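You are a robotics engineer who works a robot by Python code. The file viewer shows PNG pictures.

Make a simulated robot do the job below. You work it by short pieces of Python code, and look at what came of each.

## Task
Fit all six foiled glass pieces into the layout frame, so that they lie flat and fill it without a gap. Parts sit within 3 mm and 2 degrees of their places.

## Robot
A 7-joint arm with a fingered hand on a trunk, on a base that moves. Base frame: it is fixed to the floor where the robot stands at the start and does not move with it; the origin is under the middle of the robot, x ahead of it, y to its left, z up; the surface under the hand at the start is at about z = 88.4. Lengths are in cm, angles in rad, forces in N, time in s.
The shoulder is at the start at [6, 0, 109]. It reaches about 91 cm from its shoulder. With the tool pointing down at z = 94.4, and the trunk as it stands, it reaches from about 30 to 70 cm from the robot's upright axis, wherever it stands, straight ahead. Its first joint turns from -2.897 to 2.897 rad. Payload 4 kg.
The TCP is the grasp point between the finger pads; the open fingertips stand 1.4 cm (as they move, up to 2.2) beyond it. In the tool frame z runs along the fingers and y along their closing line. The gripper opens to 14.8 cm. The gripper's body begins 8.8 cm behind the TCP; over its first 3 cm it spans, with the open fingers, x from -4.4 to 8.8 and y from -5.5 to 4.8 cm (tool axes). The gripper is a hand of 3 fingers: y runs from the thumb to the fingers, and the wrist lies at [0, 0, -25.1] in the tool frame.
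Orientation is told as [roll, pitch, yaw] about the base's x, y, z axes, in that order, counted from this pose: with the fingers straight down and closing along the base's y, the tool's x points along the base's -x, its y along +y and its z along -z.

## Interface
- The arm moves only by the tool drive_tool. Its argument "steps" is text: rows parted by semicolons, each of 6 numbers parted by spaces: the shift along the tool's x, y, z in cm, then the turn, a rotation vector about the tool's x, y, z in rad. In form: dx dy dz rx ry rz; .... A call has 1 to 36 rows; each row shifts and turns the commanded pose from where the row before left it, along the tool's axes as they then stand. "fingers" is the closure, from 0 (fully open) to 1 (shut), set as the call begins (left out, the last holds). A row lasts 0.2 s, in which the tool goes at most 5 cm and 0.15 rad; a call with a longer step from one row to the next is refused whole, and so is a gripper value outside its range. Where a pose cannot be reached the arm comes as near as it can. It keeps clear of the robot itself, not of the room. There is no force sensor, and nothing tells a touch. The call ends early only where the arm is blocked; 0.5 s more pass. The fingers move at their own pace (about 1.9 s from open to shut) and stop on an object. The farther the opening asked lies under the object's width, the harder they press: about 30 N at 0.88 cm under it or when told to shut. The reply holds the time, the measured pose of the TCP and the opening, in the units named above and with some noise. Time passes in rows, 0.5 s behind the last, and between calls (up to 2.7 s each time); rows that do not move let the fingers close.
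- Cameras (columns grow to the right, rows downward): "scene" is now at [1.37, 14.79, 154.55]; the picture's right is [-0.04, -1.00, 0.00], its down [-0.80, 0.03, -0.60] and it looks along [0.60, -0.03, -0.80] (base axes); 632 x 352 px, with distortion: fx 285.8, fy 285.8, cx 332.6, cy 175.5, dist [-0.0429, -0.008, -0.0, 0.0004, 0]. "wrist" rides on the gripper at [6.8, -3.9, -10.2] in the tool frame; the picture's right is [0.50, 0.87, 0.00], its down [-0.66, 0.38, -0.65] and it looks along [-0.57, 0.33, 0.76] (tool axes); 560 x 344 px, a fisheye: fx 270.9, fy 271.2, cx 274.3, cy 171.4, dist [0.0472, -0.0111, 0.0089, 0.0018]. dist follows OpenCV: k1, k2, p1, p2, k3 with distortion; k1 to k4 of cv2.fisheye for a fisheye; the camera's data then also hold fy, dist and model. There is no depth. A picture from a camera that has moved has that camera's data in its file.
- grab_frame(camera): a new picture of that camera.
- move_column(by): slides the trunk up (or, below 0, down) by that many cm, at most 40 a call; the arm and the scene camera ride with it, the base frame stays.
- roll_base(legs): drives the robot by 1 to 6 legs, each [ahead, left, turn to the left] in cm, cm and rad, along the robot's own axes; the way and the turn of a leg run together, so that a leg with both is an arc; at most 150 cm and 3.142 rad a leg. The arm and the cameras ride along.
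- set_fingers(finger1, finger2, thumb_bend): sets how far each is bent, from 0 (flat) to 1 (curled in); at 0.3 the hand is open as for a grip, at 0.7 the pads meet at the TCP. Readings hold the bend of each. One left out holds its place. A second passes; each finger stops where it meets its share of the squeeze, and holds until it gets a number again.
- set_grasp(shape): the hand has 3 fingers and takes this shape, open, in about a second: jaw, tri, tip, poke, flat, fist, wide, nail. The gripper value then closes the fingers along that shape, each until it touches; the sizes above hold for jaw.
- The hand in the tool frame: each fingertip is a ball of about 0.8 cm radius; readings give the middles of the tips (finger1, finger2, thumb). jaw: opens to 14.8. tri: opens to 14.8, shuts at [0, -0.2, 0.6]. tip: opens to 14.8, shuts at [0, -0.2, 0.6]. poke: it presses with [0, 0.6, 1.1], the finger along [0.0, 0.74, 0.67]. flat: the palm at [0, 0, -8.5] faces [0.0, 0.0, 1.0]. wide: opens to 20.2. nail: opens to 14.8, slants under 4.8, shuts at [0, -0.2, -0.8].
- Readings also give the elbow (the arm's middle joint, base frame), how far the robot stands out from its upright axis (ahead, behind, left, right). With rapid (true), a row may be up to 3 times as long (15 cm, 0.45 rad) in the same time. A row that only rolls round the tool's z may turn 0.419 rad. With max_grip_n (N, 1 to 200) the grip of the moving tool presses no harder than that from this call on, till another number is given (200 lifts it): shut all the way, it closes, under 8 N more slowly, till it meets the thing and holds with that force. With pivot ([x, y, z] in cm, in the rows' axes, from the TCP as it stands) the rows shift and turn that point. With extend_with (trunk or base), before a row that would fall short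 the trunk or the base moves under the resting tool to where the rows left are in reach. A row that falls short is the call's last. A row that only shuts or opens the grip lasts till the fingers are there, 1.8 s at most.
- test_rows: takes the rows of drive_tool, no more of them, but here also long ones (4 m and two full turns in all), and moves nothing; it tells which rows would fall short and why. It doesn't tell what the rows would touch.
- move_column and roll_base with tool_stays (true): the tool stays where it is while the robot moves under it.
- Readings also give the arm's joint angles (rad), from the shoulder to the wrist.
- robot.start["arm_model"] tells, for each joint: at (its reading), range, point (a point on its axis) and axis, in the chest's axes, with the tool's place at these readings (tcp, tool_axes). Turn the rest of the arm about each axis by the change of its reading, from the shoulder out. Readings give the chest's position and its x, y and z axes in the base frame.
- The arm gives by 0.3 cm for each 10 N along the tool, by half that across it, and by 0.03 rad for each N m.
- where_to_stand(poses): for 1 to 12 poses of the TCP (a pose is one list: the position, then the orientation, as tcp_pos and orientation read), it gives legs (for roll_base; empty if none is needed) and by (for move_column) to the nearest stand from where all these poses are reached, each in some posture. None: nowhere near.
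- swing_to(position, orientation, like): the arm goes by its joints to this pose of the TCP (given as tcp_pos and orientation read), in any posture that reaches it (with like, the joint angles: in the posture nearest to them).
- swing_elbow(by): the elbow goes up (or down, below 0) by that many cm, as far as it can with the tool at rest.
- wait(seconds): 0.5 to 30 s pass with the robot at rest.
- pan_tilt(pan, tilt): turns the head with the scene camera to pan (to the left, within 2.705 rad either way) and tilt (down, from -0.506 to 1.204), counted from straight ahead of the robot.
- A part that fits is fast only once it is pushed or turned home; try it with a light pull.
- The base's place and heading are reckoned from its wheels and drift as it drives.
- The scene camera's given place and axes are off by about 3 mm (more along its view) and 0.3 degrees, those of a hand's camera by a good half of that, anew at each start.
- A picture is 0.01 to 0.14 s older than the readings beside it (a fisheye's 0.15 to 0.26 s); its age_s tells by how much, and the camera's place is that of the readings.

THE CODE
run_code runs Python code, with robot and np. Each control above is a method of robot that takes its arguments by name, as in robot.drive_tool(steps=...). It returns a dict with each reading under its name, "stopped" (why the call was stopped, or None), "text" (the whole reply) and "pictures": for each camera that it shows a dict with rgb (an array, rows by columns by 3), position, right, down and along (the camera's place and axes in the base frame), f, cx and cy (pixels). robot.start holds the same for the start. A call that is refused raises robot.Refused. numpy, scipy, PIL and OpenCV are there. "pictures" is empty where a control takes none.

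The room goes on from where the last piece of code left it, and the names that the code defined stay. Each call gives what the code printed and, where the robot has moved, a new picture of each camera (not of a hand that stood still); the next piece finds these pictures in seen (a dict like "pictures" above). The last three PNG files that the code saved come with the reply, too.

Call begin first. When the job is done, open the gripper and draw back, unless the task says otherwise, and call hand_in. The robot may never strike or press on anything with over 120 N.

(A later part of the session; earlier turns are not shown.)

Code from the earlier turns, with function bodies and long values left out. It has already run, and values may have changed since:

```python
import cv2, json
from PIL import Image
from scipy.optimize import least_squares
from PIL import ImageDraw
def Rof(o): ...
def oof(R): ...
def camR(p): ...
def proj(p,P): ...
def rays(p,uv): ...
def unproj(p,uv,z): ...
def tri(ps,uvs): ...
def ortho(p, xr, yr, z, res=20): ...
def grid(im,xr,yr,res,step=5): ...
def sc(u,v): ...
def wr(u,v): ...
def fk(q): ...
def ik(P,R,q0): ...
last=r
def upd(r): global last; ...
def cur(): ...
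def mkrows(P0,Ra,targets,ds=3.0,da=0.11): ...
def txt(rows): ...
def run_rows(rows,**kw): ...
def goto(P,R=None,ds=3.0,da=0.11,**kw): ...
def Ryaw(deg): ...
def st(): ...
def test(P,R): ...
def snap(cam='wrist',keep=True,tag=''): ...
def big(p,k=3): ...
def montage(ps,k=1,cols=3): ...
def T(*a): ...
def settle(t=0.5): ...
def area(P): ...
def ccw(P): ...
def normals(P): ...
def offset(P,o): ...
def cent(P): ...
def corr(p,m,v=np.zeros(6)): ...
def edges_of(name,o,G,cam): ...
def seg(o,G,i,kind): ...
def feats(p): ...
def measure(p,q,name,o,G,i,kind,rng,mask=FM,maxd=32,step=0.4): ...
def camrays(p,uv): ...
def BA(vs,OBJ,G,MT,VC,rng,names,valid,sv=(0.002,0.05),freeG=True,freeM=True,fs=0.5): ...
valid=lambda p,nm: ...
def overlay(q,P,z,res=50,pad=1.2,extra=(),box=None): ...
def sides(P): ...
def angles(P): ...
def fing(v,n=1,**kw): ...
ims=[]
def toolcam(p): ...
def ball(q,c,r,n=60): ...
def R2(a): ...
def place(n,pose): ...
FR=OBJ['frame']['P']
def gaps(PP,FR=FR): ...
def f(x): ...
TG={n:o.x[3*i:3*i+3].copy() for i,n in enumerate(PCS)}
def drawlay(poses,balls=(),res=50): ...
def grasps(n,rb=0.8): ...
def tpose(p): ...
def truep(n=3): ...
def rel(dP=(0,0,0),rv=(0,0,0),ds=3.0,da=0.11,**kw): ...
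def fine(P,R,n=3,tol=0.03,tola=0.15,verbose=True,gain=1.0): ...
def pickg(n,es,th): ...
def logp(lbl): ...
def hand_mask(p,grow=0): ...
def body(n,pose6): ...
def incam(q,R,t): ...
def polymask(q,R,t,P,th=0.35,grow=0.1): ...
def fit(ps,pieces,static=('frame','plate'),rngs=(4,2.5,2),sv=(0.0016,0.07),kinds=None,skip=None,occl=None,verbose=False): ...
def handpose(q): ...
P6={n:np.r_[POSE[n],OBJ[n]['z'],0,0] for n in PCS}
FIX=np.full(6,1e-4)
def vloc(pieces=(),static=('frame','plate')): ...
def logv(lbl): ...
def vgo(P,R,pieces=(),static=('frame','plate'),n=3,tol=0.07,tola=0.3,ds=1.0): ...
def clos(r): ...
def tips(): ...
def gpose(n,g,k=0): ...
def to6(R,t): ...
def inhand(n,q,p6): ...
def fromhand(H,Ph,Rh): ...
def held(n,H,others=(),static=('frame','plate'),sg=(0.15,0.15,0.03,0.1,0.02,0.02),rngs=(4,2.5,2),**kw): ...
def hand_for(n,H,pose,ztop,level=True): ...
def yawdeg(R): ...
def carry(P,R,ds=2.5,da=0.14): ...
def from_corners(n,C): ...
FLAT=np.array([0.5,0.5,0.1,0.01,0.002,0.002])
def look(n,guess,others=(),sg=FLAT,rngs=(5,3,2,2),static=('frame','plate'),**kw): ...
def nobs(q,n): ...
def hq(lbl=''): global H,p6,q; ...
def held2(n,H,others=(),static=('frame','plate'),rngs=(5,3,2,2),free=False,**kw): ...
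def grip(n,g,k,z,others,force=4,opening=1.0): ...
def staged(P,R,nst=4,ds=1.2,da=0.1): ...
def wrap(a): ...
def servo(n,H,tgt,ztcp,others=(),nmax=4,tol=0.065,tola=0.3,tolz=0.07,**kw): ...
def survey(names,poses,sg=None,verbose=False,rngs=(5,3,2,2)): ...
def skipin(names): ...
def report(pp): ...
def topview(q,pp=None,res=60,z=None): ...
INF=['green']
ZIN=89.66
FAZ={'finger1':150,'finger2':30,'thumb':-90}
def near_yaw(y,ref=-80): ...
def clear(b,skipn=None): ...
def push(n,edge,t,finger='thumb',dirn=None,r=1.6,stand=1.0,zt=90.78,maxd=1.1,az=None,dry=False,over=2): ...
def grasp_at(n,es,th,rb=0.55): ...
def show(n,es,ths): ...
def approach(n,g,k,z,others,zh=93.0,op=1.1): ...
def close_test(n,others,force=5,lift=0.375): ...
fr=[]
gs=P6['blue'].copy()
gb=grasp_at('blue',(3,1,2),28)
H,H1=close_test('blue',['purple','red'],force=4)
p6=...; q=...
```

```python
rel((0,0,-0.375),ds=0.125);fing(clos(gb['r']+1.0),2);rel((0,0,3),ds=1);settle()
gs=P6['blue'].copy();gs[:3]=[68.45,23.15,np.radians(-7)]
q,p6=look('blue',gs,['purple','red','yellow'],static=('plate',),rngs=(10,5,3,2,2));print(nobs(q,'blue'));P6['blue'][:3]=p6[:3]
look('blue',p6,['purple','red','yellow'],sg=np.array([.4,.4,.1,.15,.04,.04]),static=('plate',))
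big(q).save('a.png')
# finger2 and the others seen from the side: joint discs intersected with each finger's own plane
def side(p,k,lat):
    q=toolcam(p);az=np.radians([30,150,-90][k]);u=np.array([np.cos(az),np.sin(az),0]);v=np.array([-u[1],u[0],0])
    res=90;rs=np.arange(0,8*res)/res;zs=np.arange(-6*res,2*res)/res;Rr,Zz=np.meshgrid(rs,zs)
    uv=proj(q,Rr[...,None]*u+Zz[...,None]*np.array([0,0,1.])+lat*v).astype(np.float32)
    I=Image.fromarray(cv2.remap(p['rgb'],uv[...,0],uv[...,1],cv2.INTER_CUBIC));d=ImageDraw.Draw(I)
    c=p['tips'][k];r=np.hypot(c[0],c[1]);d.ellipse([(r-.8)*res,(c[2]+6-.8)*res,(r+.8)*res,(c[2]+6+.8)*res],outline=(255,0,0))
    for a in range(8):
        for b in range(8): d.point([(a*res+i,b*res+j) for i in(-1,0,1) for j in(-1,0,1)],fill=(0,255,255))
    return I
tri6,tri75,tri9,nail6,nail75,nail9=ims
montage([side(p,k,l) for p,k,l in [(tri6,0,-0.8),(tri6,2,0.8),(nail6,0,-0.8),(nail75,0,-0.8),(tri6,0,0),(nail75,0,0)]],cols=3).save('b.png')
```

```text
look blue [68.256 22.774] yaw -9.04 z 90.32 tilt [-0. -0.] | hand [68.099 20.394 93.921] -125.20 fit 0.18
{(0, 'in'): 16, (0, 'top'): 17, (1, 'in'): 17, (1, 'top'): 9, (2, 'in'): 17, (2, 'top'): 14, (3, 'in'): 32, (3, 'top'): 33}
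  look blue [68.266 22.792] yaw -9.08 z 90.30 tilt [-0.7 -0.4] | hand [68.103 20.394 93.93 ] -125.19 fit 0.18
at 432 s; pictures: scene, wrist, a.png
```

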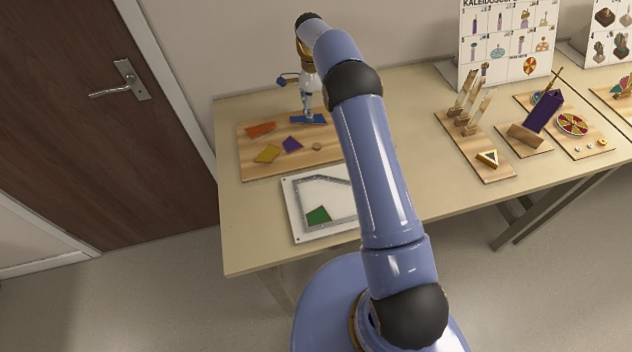

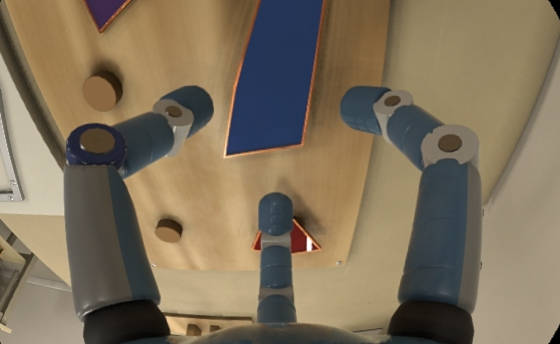

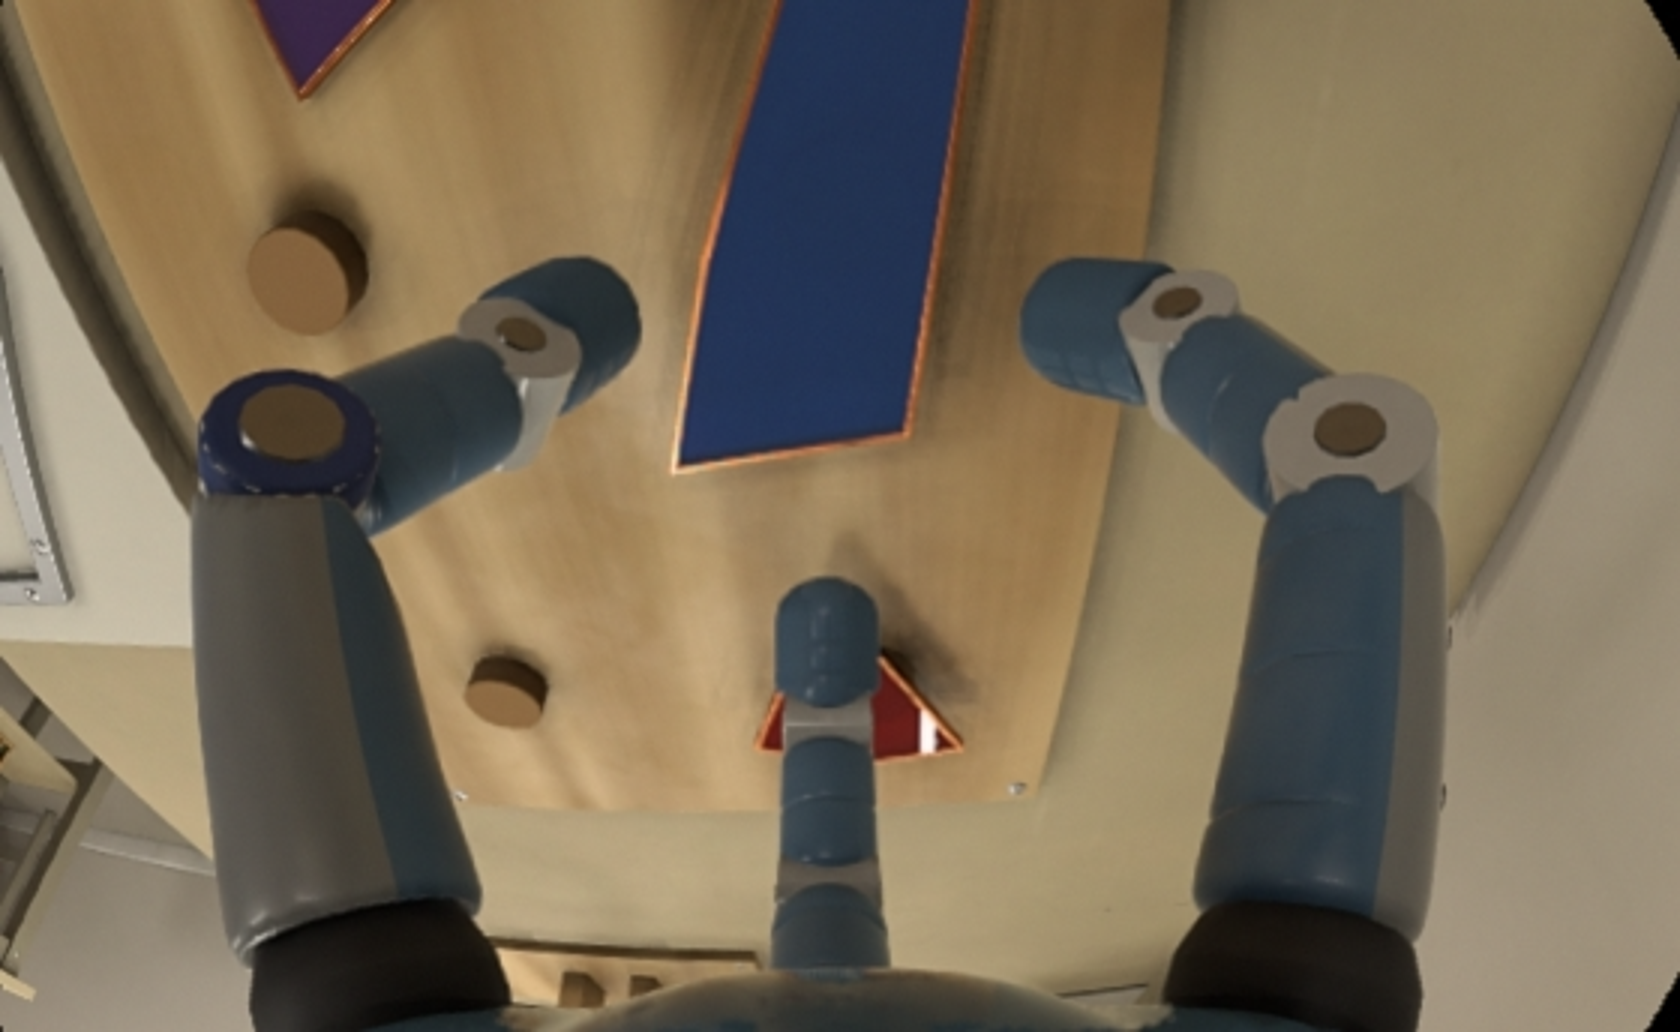

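View /workdir/runs/start0/b.png

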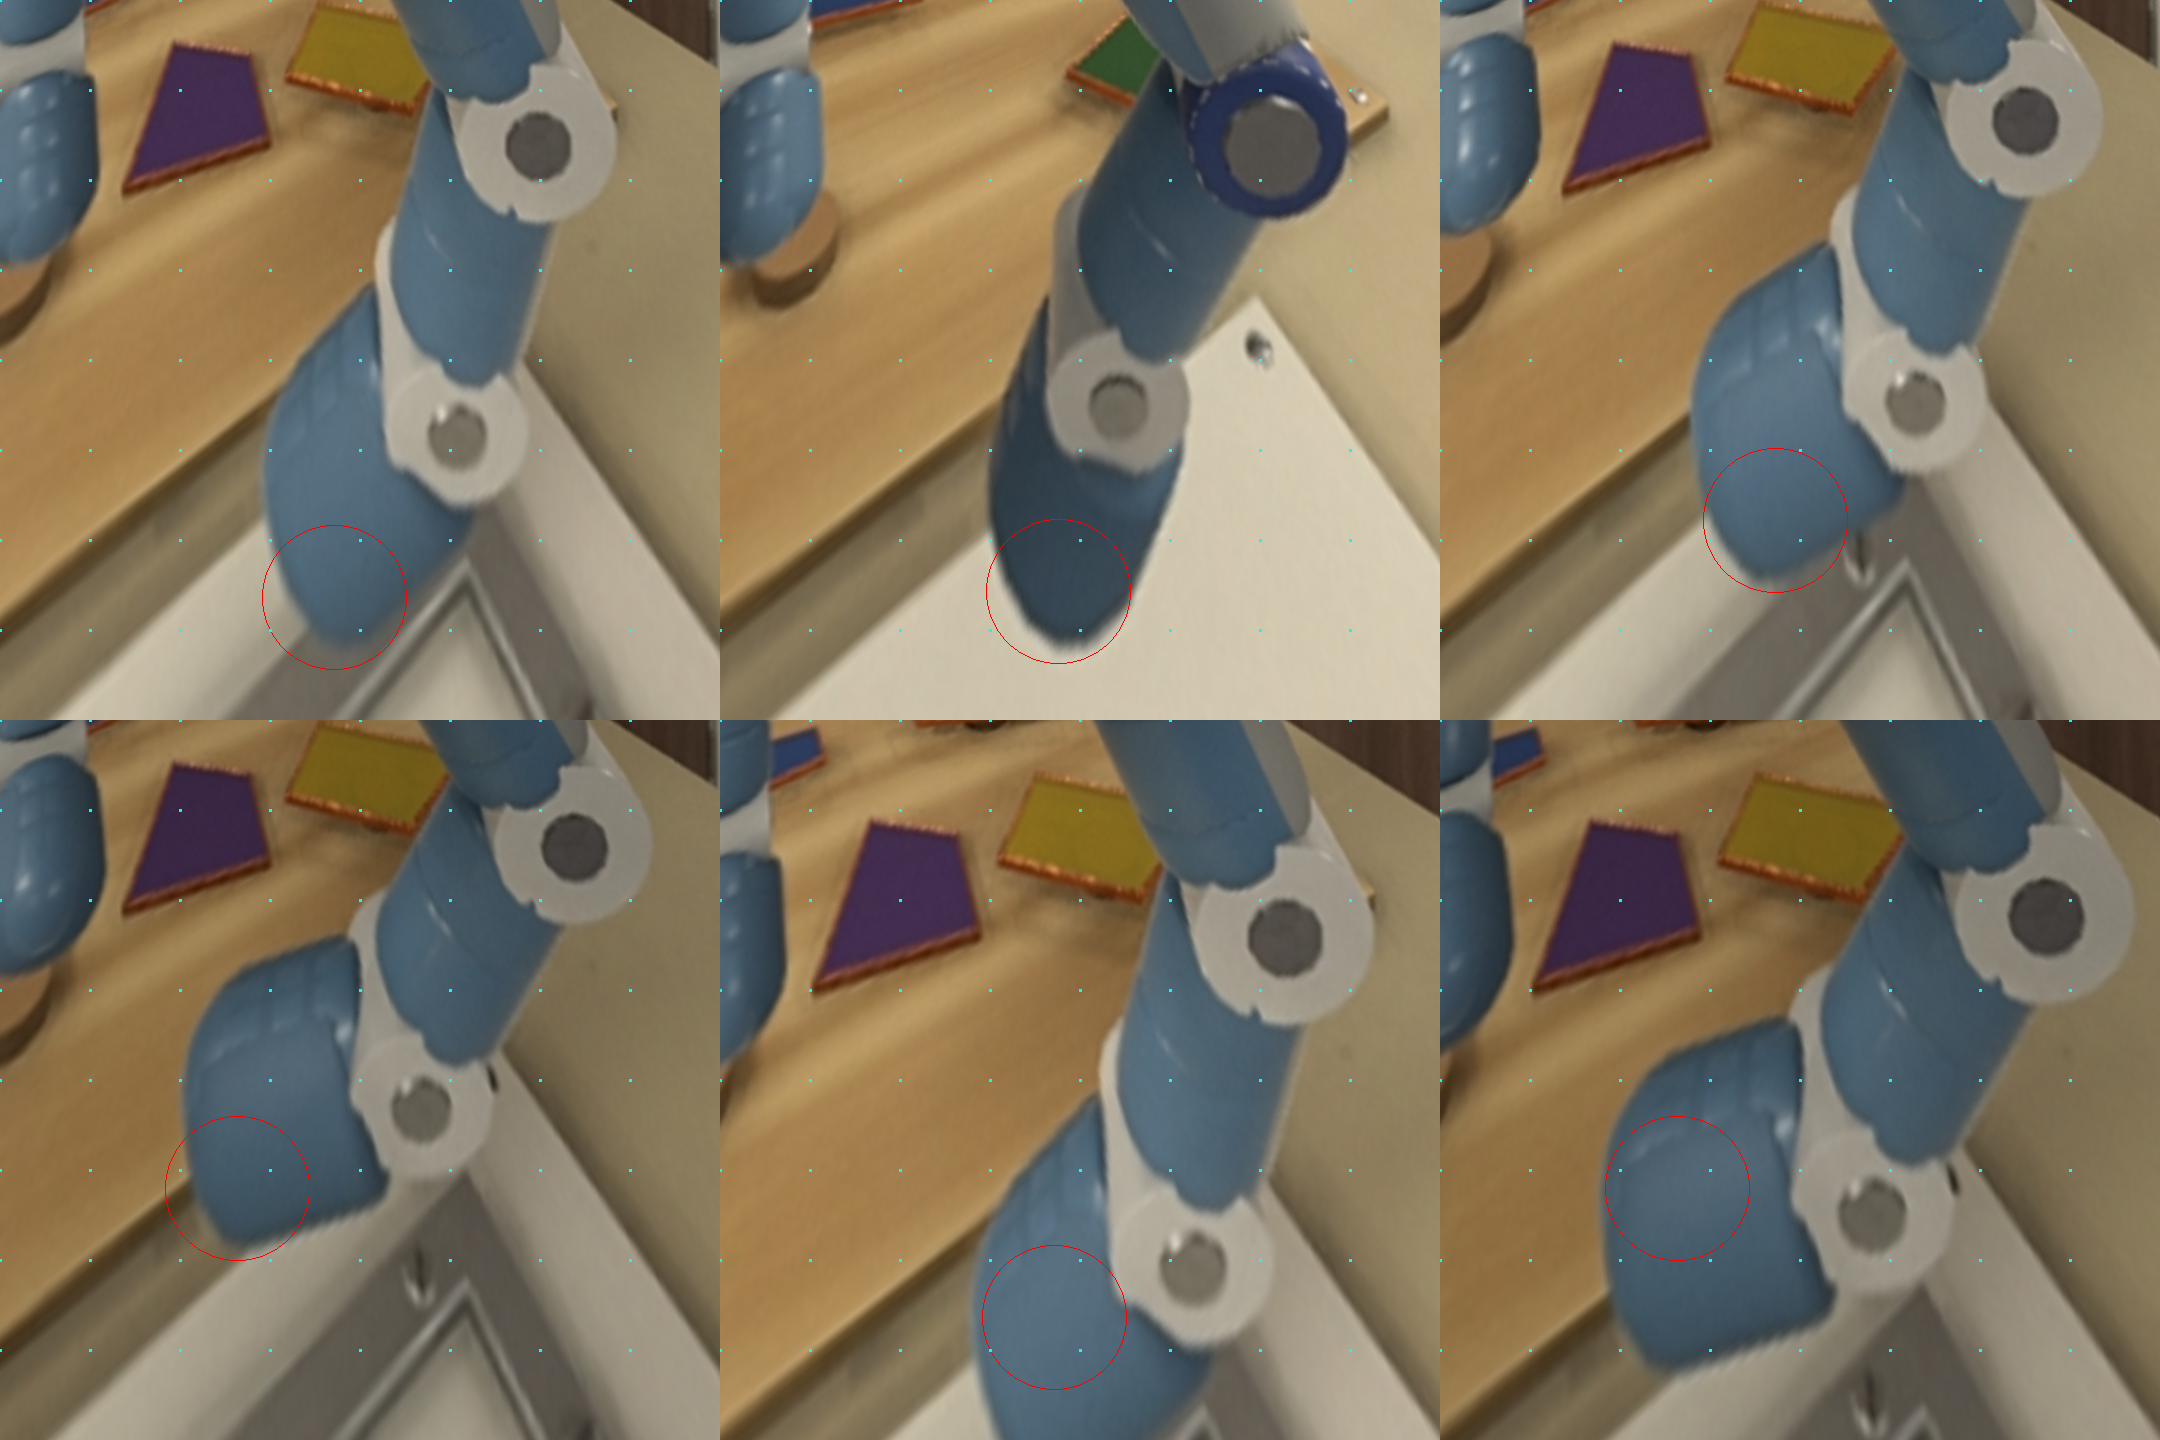

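```python
show('blue',(0,1,3),range(104,116,3))
gb=grasp_at('blue',(0,1,3),108,rb=0.7);print(gb)
q=approach('blue',gb,-1,90.62,['purple','red','yellow','orange'],zh=92.5,op=1.3);st()
```

```text
blue (0, 1, 3) 104 c [-0.21  4.05] r 3.06 dev [-62.  53. -15.] from start [-0.7 -2.5  7.6] to end [7.7 7.7 3. ] bary [-0.54  0.89  0.65]
blue (0, 1, 3) 107 c [-0.64  0.94] r 3.42 dev [-59.  56. -12.] from start [2.2 1.1 4.6] to end [4.8 4.2 6. ] bary [0.13 0.38 0.49]
blue (0, 1, 3) 110 c [-1.19 -3.02] r 3.90 dev [-56.  59.  -9.] from start [5.8 5.6 0.7] to end [ 1.1 -0.3  9.9] bary [ 0.77 -0.2   0.43]
blue (0, 1, 3) 113 c [-1.92 -8.28] r 4.54 dev [-53.  62.  -6.] from start [10.7 11.6 -4.4] to end [-3.8 -6.3 15. ] bary [ 1.36 -0.82  0.46]
{'th': 108, 'es': (0, 1, 3), 'c': array([-0.845, -0.229]), 'r': np.float64(3.7611015736256097), 'dev': array([-58.135,  57.209, -11.299]), 't': array([3.096, 2.584, 3.432]), 'rest': array([3.879, 2.66 , 7.167]), 'bc': array([0.341, 0.199, 0.461])}
to [67.385 22.681] 68.96216453379782
  look blue [68.236 22.69 ] yaw -9.18 z 90.32 tilt [ 0. -0.] | hand [67.239 22.706 93.476] 68.97 fit 0.17
{(0, 'in'): 24, (0, 'top'): 25, (1, 'in'): 17, (1, 'top'): 18, (2, 'in'): 17, (2, 'bot'): 19, (3, 'in'): 38, (3, 'top'): 39, (4, 'in'): 7, (4, 'top'): 8} moved [-0.02  -0.084 -0.003]
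  err [-0.053  0.015 -0.126] [ 0.243 -0.004 -0.202] fit 0.29
  err [0.063 0.086 0.01 ] [ 0.244 -0.068 -0.131] fit 0.27
  err [ 0.017 -0.028  0.053] [ 0.224 -0.122 -0.195] fit 0.28
t 444.3 tcp [67.43, 22.53, 90.57] ori(deg) [ 0.06  0.11 69.04] w 8.43 q [0.253, 1.051, 0.588, 0.977, -0.538, 1.246, -2.522]
at 444 s; pictures: scene, wrist, a.png
```

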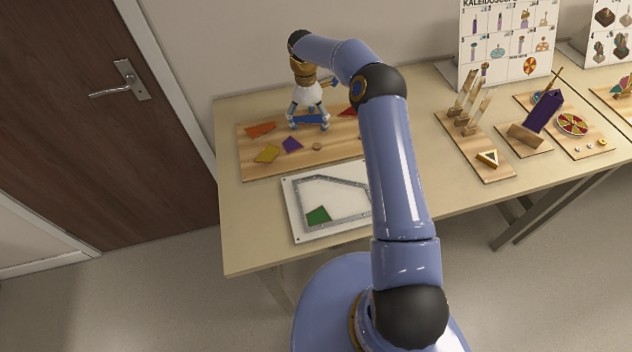

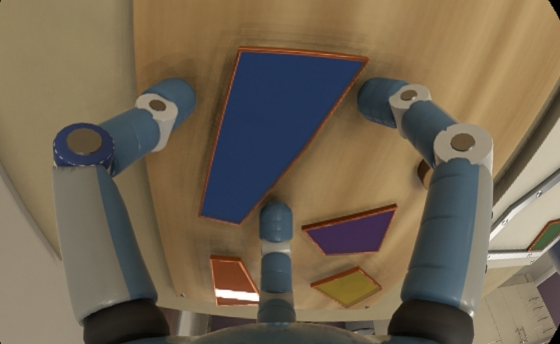

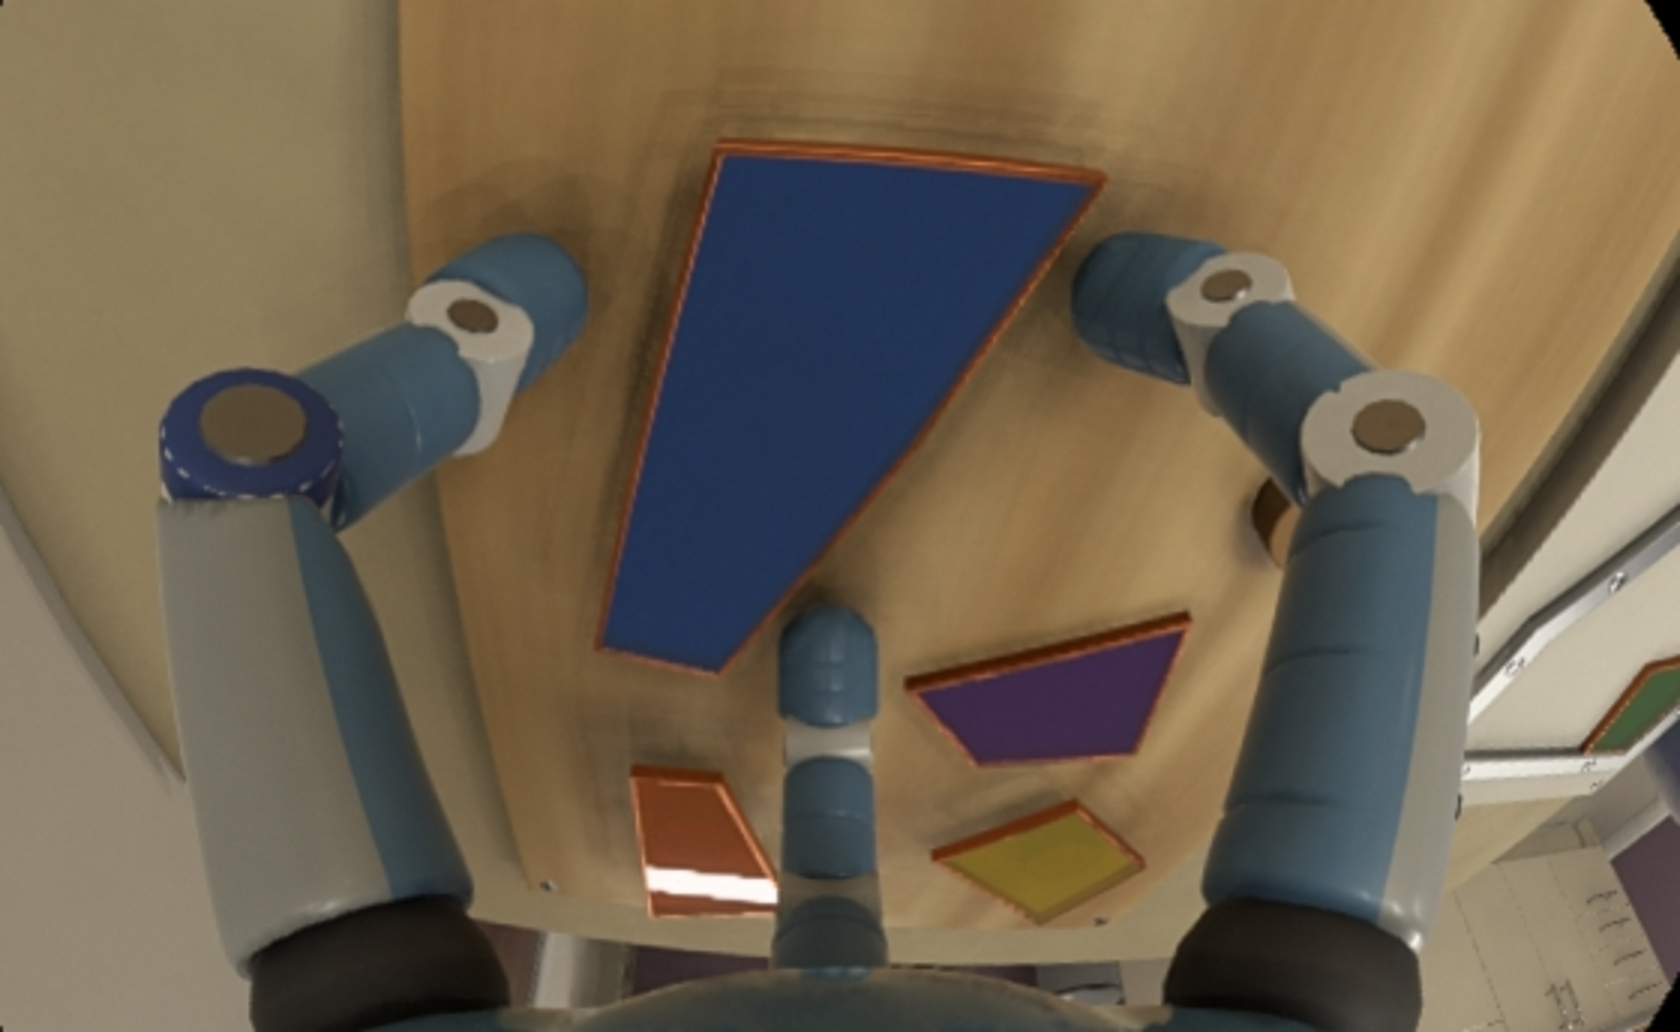

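```python
FREE=np.array([.4,.4,.1,.3,.08,.08])
def watch(n,p6,others,static=('plate',),rngs=(8,4,2,2)):
    p=snap(keep=False);d={n:(p6,FREE)};d.update({m:(P6[m],FIX) for m in others})
    qs,pp,m=fit([p],d,static,rngs=rngs,occl=[n]);H_=inhand(n,qs[0],pp[n]);R,t=H_
    T_=np.array(last['fingertips']);dep=[t[2]-(R[0,2]*(c[0]-t[0])+R[1,2]*(c[1]-t[1]))/R[2,2] for c in T_]
    print('  t',last['time_s'],n,pp[n][:2],'yaw %.1f z %.2f'%(np.degrees(pp[n][2]),pp[n][3]),'tilt',np.degrees(pp[n][4:]).round(1),'hand z %.2f'%handpose(qs[0])[0][2],'depth at tips',np.round(dep,2),'r',np.linalg.norm(T_[:,:2],axis=1).round(2),'fit %.2f n %d'%(m,sum(nobs(qs[0],n).values())))
    return qs[0],pp[n]
oth=['purple','orange','yellow']
q,p6=watch('blue',P6['blue'],oth);fr=[q]
fing(1.0,1,max_grip_n=4);settle();q,p6=watch('blue',p6,oth);fr.append(q)
rel((0,0,0.375),ds=0.125);settle();q,p6=watch('blue',p6+[0,0,0,0.3,0,0],oth);fr.append(q)
for i in range(3): settle(2);q,p6=watch('blue',p6,oth)
fr.append(q);montage([big(p,2).crop((200,0,900,560)) for p in fr],cols=2).save('a.png')
```

```text
t 444.3 blue [68.255 22.683] yaw -9.1 z 90.38 tilt [-0.3 -0.2] hand z 90.60 depth at tips [0.24 0.23 0.19] r [5.   5.06 5.1 ] fit 0.26 n 196
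  t 446.5 blue [68.273 22.647] yaw -9.4 z 90.38 tilt [ 0.1 -0.3] hand z 90.60 depth at tips [0.25 0.2  0.2 ] r [3.37 3.35 3.65] fit 0.27 n 145
  t 447.9 blue [68.382 22.578] yaw -9.6 z 90.75 tilt [0.3 0.3] hand z 90.98 depth at tips [0.23 0.21 0.26] r [3.38 3.32 3.65] fit 0.27 n 146
  t 449.9 blue [68.38  22.575] yaw -9.6 z 90.75 tilt [0.2 0.3] hand z 90.98 depth at tips [0.23 0.2  0.25] r [3.38 3.32 3.65] fit 0.26 n 146
  t 451.9 blue [68.382 22.577] yaw -9.6 z 90.74 tilt [0.3 0.4] hand z 90.98 depth at tips [0.23 0.21 0.27] r [3.38 3.32 3.65] fit 0.27 n 146
  t 453.9 blue [68.382 22.574] yaw -9.6 z 90.74 tilt [0.3 0.3] hand z 90.98 depth at tips [0.23 0.21 0.26] r [3.38 3.32 3.65] fit 0.27 n 146
at 454 s; pictures: scene, wrist, a.png
```

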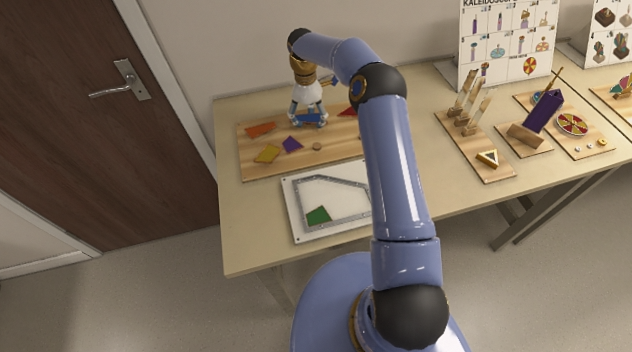

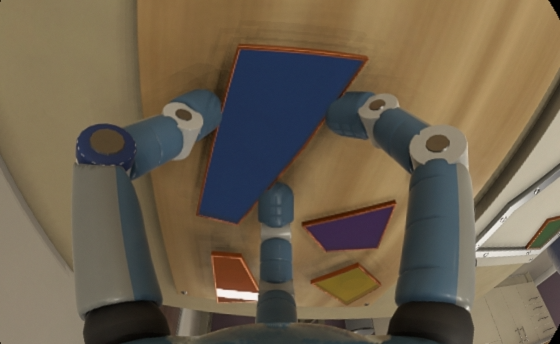

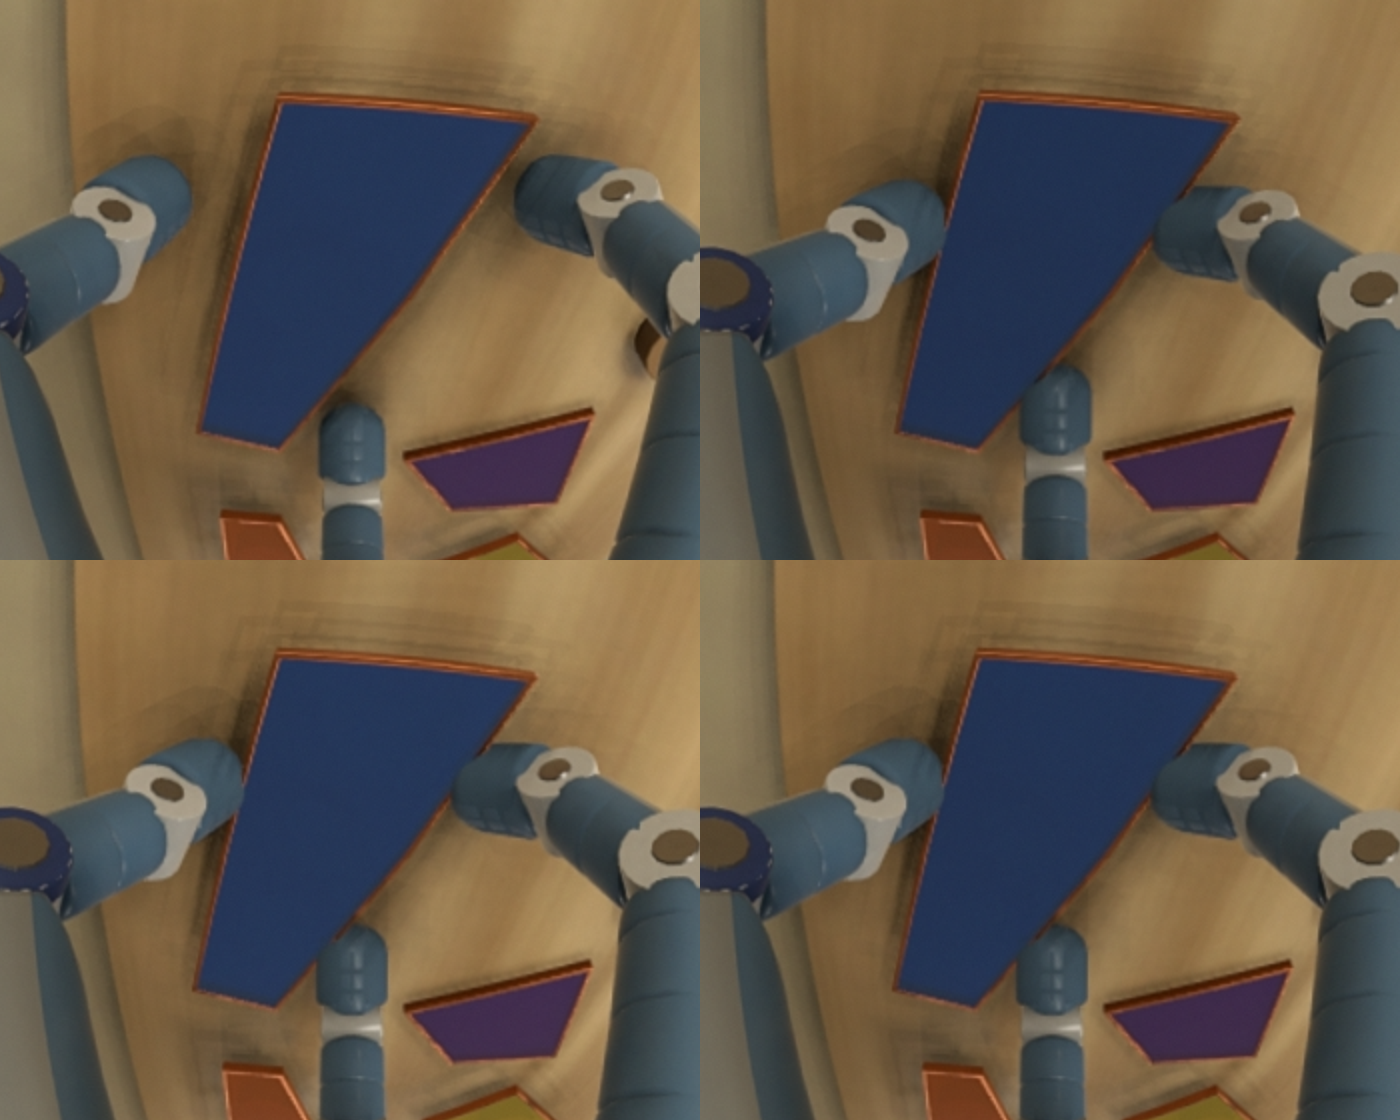

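```python
pa=p6.copy();pa[3]=handpose(q)[0][2]-0.28;pa[4:]=0;H=inhand('blue',q,pa)
q,p6,H=held2('blue',H,oth,static=('plate',))
wd=(FR[2]-FR[1])/np.linalg.norm(FR[2]-FR[1])
tb=TG['blue']+np.r_[wd*2.0,0]+[0,0.2,0]
print(gaps({'blue':place('blue',tb),'green':place('green',P6['green'][:3])}))
rel((0,0,0.9),ds=0.3)
Ph,Rh=hand_for('blue',H,tb,91.85-0.28,level=False);print(Ph,yawdeg(Rh))
if staged(Ph,Rh,nst=5):
    settle();q,p6,H1=held2('blue',H,['green'],skip=skipin(INF));st()
    print([clear((handpose(q)[0]+handpose(q)[1]@np.array(c))[:2]) for c in last['fingertips']])
big(snap(keep=False)).save('a.png')
```

```text
t 453.9 blue [68.378 22.597] yaw -9.49 z 90.69 | hand [67.41  22.601 90.973] [-0.02  0.11 68.98] | moved in hand [-0.017  0.005] -0.10 fit 0.26/0.35 n 147 w 5.57
[(('green', 'wall0'), [np.float64(0.0012975691141683405), np.float64(0.02589117583923246)]), (('blue', 'wall0'), [np.float64(2.1110578721385647), np.float64(2.1100006002189557)]), (('blue', 'wall1'), [np.float64(0.31861766780517936), np.float64(0.32516201877249784)]), (('green', 'wall4'), [np.float64(0.008241885058588704), np.float64(-0.008202275406356355)]), (('green', 'blue'), [np.float64(0.4472925909572132), np.float64(0.43668652490521387)])]
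[37.197 21.655 91.849] -102.20691621394373
   stage 1 [61.53, 22.4, 91.79] w 5.57
   stage 2 [55.09, 22.38, 91.87] w 5.57
   stage 3 [49.51, 22.11, 91.9] w 5.57
   stage 4 [43.03, 21.65, 91.79] w 5.57
   stage 5 [37.33, 21.79, 91.94] w 5.57
  t 463.9 blue [36.303 21.648] yaw 179.18 z 91.59 | hand [37.27  21.779 91.867] [  -0.24   -0.2  -102.23] | moved in hand [ 0.012 -0.012] 0.12 fit 0.21/0.27 n 146 w 5.57
t 463.9 tcp [37.31, 21.79, 91.9] ori(deg) [  -0.23   -0.17 -102.33] w 5.57 q [0.037, 0.188, 0.019, 2.344, -0.01, 0.616, 0.202]
[3.6310564351004864, np.float64(2.6173680142775737), np.float64(1.6893295651520512)]
at 464 s; pictures: scene, wrist, a.png
```

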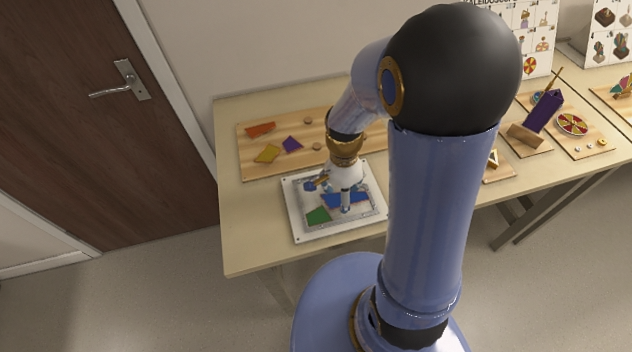

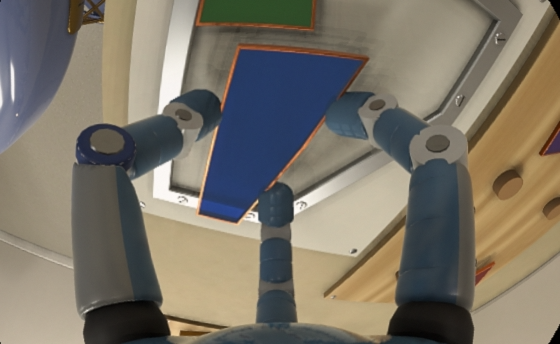

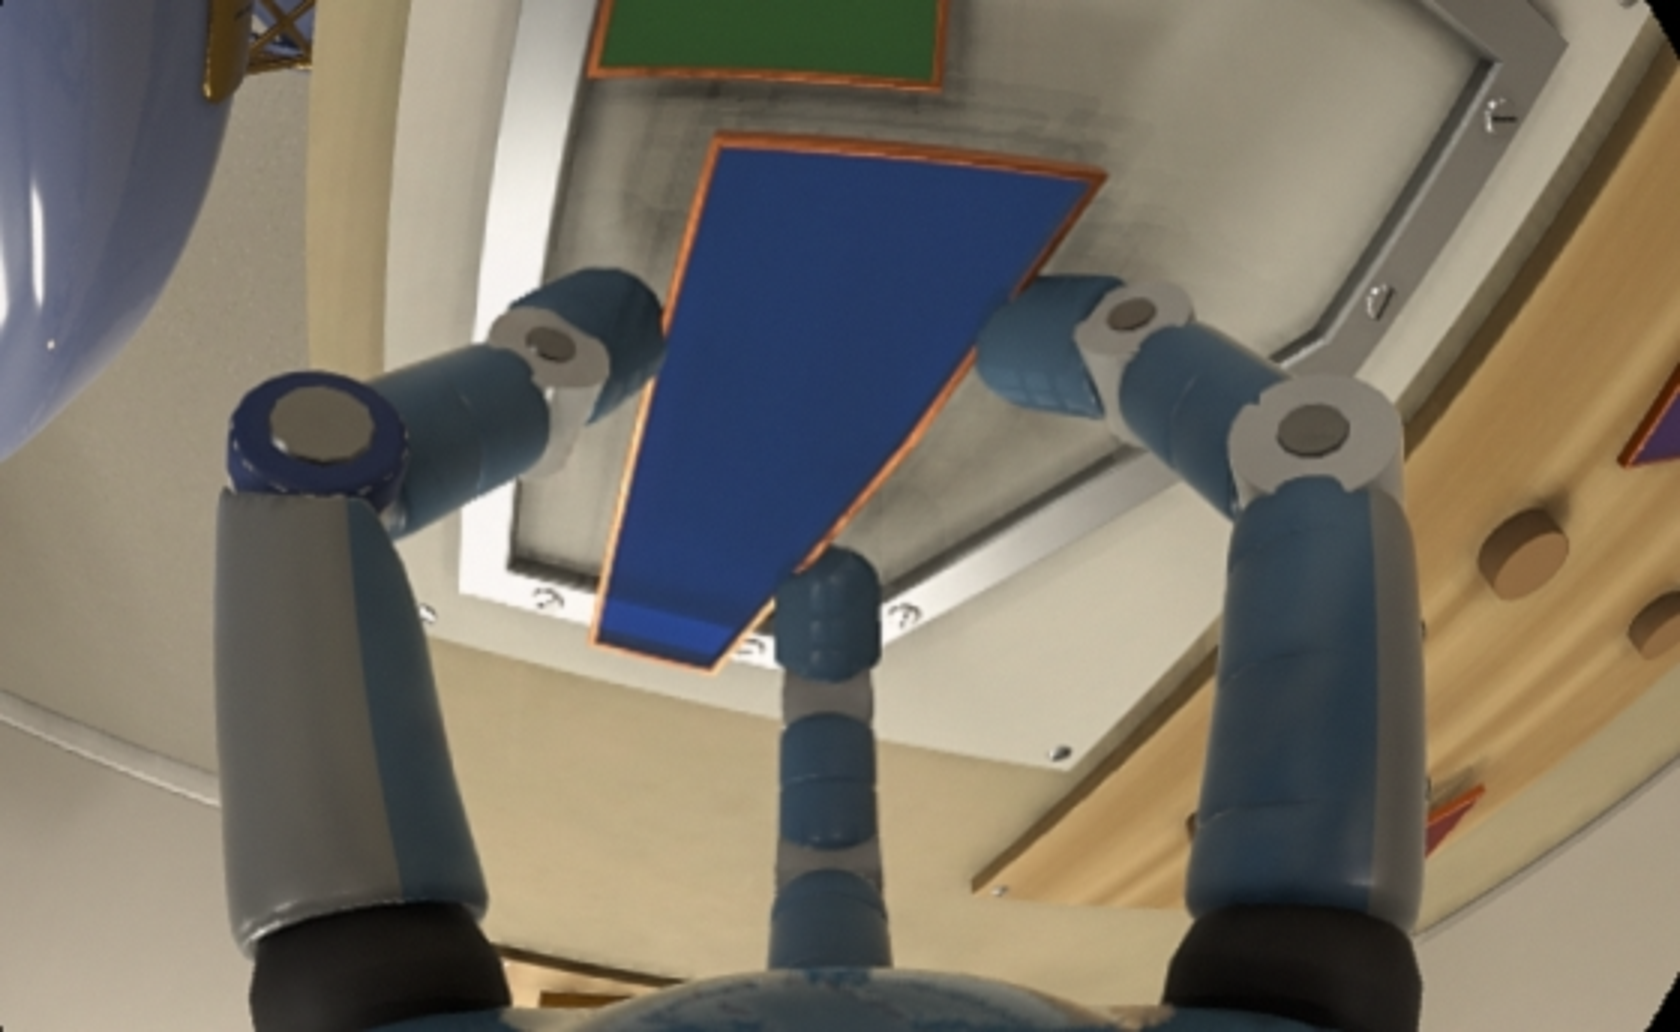

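```python
q,p6,H1=servo('blue',H,tb,91.2,['green'],nmax=1,tolz=0.12,skip=skipin(INF))
q,p6,H1=servo('blue',H,tb,90.78,['green'],nmax=3,tol=0.08,skip=skipin(INF))
fing(clos(4.3),2);settle();tips()
INF=['green','blue']
q,p7=look('blue',np.r_[p6[:3],ZIN,0,0],['green'],rngs=(8,4,2,2),skip=skipin(INF));print(nobs(q,'blue'),p7[:3]-p6[:3]);P6['blue']=p7
watch('blue',p7,['green'],static=('frame','plate'))
report({n:P6[n] for n in INF});big(q).save('a.png')
```

```text
t 464.4 blue [36.313 21.644] yaw 179.21 z 91.60 | hand [37.281 21.776 91.871] [  -0.24   -0.2  -102.21] | moved in hand [ 0.012 -0.012] 0.12 fit 0.23/0.27 n 146 w 5.57
     err [-0.074 -0.134] 0.12 deg, z -0.67
  t 465.9 blue [36.208 21.485] yaw 179.20 z 90.93 | hand [37.177 21.617 91.206] [  -0.28   -0.26 -102.2 ] | moved in hand [ 0.012 -0.013] 0.14 fit 0.23/0.27 n 146 w 5.57
     err [0.032 0.025] 0.13 deg, z -0.01
  t 466.4 blue [36.209 21.488] yaw 179.19 z 90.93 | hand [37.177 21.619 91.204] [  -0.28   -0.26 -102.2 ] | moved in hand [ 0.012 -0.013] 0.14 fit 0.25/0.29 n 146 w 5.57
     err [0.031 0.022] 0.14 deg, z -0.42
  t 467.6 blue [36.218 21.517] yaw 179.16 z 90.57 | hand [37.186 21.645 90.847] [  -0.32   -0.21 -102.18] | moved in hand [ 0.016 -0.013] 0.20 fit 0.17/0.28 n 147 w 5.57
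     err [ 0.021 -0.007] 0.17 deg, z -0.07
w 6.95 bend [0.51, 0.52, 0.51] r [4.323 4.3   4.371] z [0.56 0.57 0.68]
  look blue [36.239 21.603] yaw 180.20 z 89.66 tilt [ 0. -0.] | hand [37.198 21.644 90.8  ] -102.18 fit 0.15
{(0, 'in'): 24, (0, 'top'): 19, (1, 'in'): 17, (1, 'top'): 18, (2, 'in'): 17, (3, 'in'): 38, (4, 'in'): 7} [0.021 0.086 0.018]
  t 469.5 blue [36.244 21.627] yaw 180.2 z 89.73 tilt [0.4 0.1] hand z 90.81 depth at tips [1.04 1.12 1.09] r [4.32 4.3  4.37] fit 0.19 n 193
  green   off [-0.14  0.11] 0.13 deg z 89.66 tilt [0. 0.]
  blue    off [2.   0.25] 0.87 deg z 89.66 tilt [ 0. -0.]
      ('green', 'wall0') [0.   0.03]
      ('blue', 'wall0') [2.04 2.2 ]
      ('blue', 'wall1') [0.38 0.43]
      ('green', 'wall4') [ 0.01 -0.01]
      ('green', 'blue') [0.29 0.36]
at 470 s; pictures: scene, wrist, a.png
```

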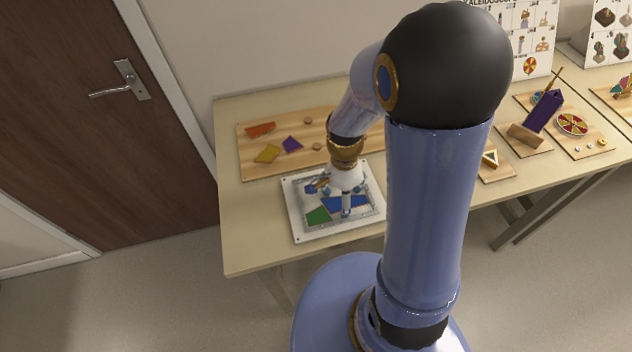

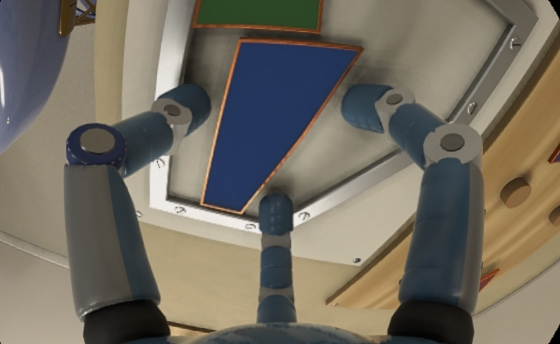

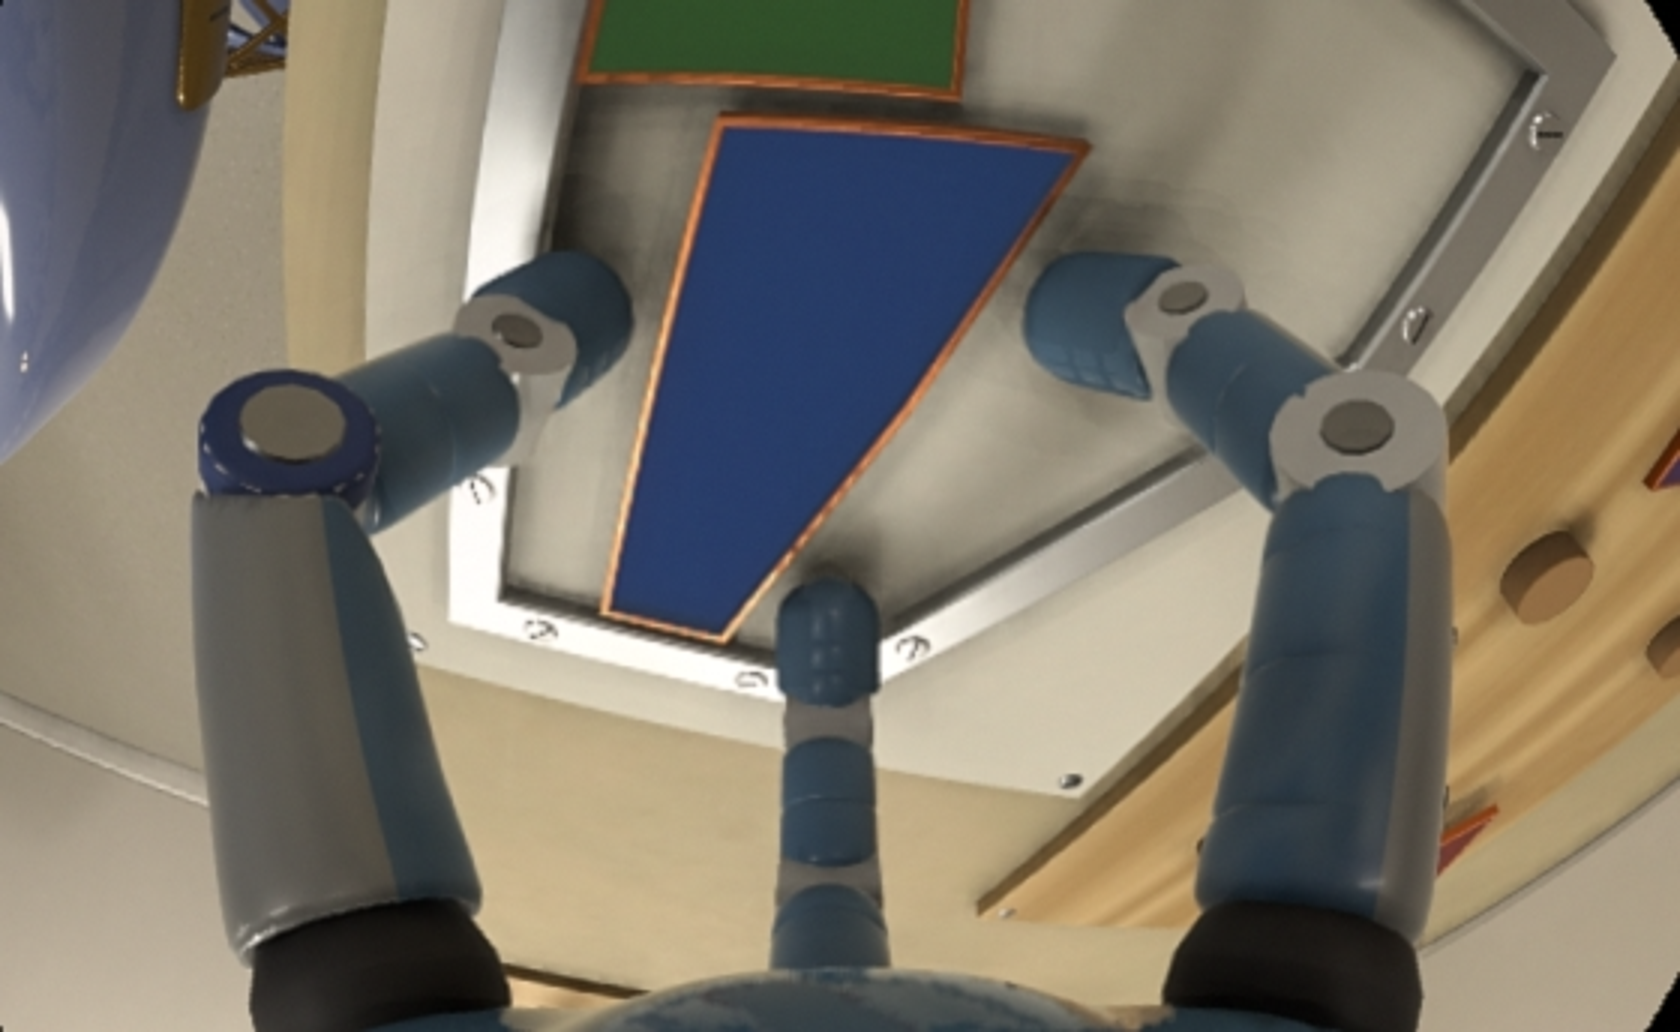

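```python
def lk(n,guess=None,rngs=(6,3,2,2),free=()):
    settle();p=snap(keep=False);dd={n:(P6[n] if guess is None else guess,FLAT)};dd.update({m:(P6[m],FLAT*0.3 if m in free else FIX) for m in INF if m!=n})
    qs,pp,m=fit([p],dd,skip=skipin(INF),rngs=rngs);Ph,Rh=handpose(qs[0]);qs[0]['pp']=pp;return qs[0],pp[n],Ph,Rh
def pdist(b,P): return -cv2.pointPolygonTest(P.astype(np.float32),(float(b[0]),float(b[1])),True)
def tipsxy(Ph,Rh,r): return [(Ph+Rh@np.array([r*np.cos(a),r*np.sin(a),0.6]))[:2] for a in np.radians([30,150,-90])]
def pair_pose(n,edge,t,r,back):
    """hand pose with two tips 0.5 off the outline, either side of a point of the edge; the finger named back stays behind"""
    P=place(n,P6[n][:3]);nn=normals(P)[edge];C=P[edge]+(P[(edge+1)%len(P)]-P[edge])*t;tg=np.array([-nn[1],nn[0]])
    def f(x):
        c=C+nn*x[0];return [pdist(c+r*np.array([np.cos(x[1]+a),np.sin(x[1]+a)]),P)-0.5 for a in (2*np.pi/3,-2*np.pi/3)]
    x=least_squares(f,[0.5+r/2,np.arctan2(nn[1],nn[0])],diff_step=1e-3).x
    return C+nn*x[0],near_yaw(np.degrees(x[1])-FAZ[back]),nn
def status(n,q,p6,Ph,Rh,r):
    Pn=place(n,p6[:3]);print('   tips-piece',np.round([pdist(b,Pn) for b in tipsxy(Ph,Rh,r)],2),'z %.2f'%Ph[2],'off',(p6[:2]-TG[n][:2]).round(2),'%.2f deg'%np.degrees(wrap(p6[2]-TG[n][2])),'n',sum(nobs(q,n).values()),
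      ' '.join('%s %.2f/%.2f'%([x for x in k if x!=n][0],*v) for k,v in gaps({m:place(m,q['pp'][m][:3]) for m in INF}) if n in k))
def get_down(n,c,yaw,r,zt=90.78):
    if cur()[0][2]<92.0: rel((0,0,92.4-cur()[0][2]),ds=0.8)
    fing(clos(r),2);carry([c[0],c[1],92.2],Ryaw(yaw))
    q,p6,Ph,Rh=lk(n);rel(np.r_[c,91.35]-Ph,(0,0,wrap(np.radians(yaw-yawdeg(Rh)))),ds=0.5);q,p6,Ph,Rh=lk(n)
    room=[clear(b) for b in tipsxy(Ph,Rh,r)];print('room',np.round(room,2))
    assert min(room)>0.72
    rel(np.r_[c,zt]-Ph,ds=0.25);q,p6,Ph,Rh=lk(n);tips();status(n,q,p6,Ph,Rh,r);return q,p6,Ph,Rh
c,yaw,nn=pair_pose('blue',1,0.12,1.6,'finger2');print(c,yaw,nn)
q,p6,Ph,Rh=get_down('blue',c+nn*0.45,yaw,1.6)
rel(np.r_[-nn*0.45,0],ds=0.15);q,p6,Ph,Rh=lk('blue');status('blue',q,p6,Ph,Rh,1.6);P6['blue'][:3]=p6[:3]
for i in range(4):
    e=TG['blue'][:2]-p6[:2];d=e/np.linalg.norm(e)*0.4
    rel(np.r_[d,0],ds=0.15);q,p6,Ph,Rh=lk('blue',p6+np.r_[d*0.8,0,0,0,0]);status('blue',q,p6,Ph,Rh,1.6);P6['blue'][:3]=p6[:3]
big(q).save('a.png')
```

```text
[39.848 22.618] -40.224252005777146 [ 0.988 -0.157]
room [1.   1.36 1.  ]
w 1.62 bend [0.66, 0.65, 0.66] r [1.616 1.569 1.63 ] z [0.65 0.61 0.58]
   tips-piece [0.94 3.31 0.93] z 90.77 off [1.98 0.22] 0.97 deg n 125 wall0 2.02/2.20 wall1 0.35/0.40 green 0.31/0.39
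   tips-piece [0.66 3.02 0.64] z 90.72 off [1.83 0.25] 1.48 deg n 101 wall0 1.83/2.10 wall1 0.36/0.43 green 0.20/0.33
   tips-piece [0.66 3.   0.62] z 90.76 off [1.42 0.31] 1.76 deg n 100 wall0 1.40/1.72 wall1 0.40/0.49 green 0.02/0.18
   tips-piece [0.67 3.02 0.65] z 90.71 off [1.05 0.34] 1.78 deg n 99 wall0 1.02/1.35 wall1 0.42/0.51 green -0.10/0.06
   tips-piece [0.61 2.98 0.63] z 90.74 off [0.71 0.33] 0.93 deg n 99 wall0 0.75/0.92 wall1 0.43/0.48 green -0.10/-0.02
   tips-piece [0.63 3.   0.66] z 90.70 off [0.31 0.23] 0.91 deg n 95 wall0 0.35/0.52 wall1 0.32/0.37 green -0.10/-0.02
at 484 s; pictures: scene, wrist, a.png
```

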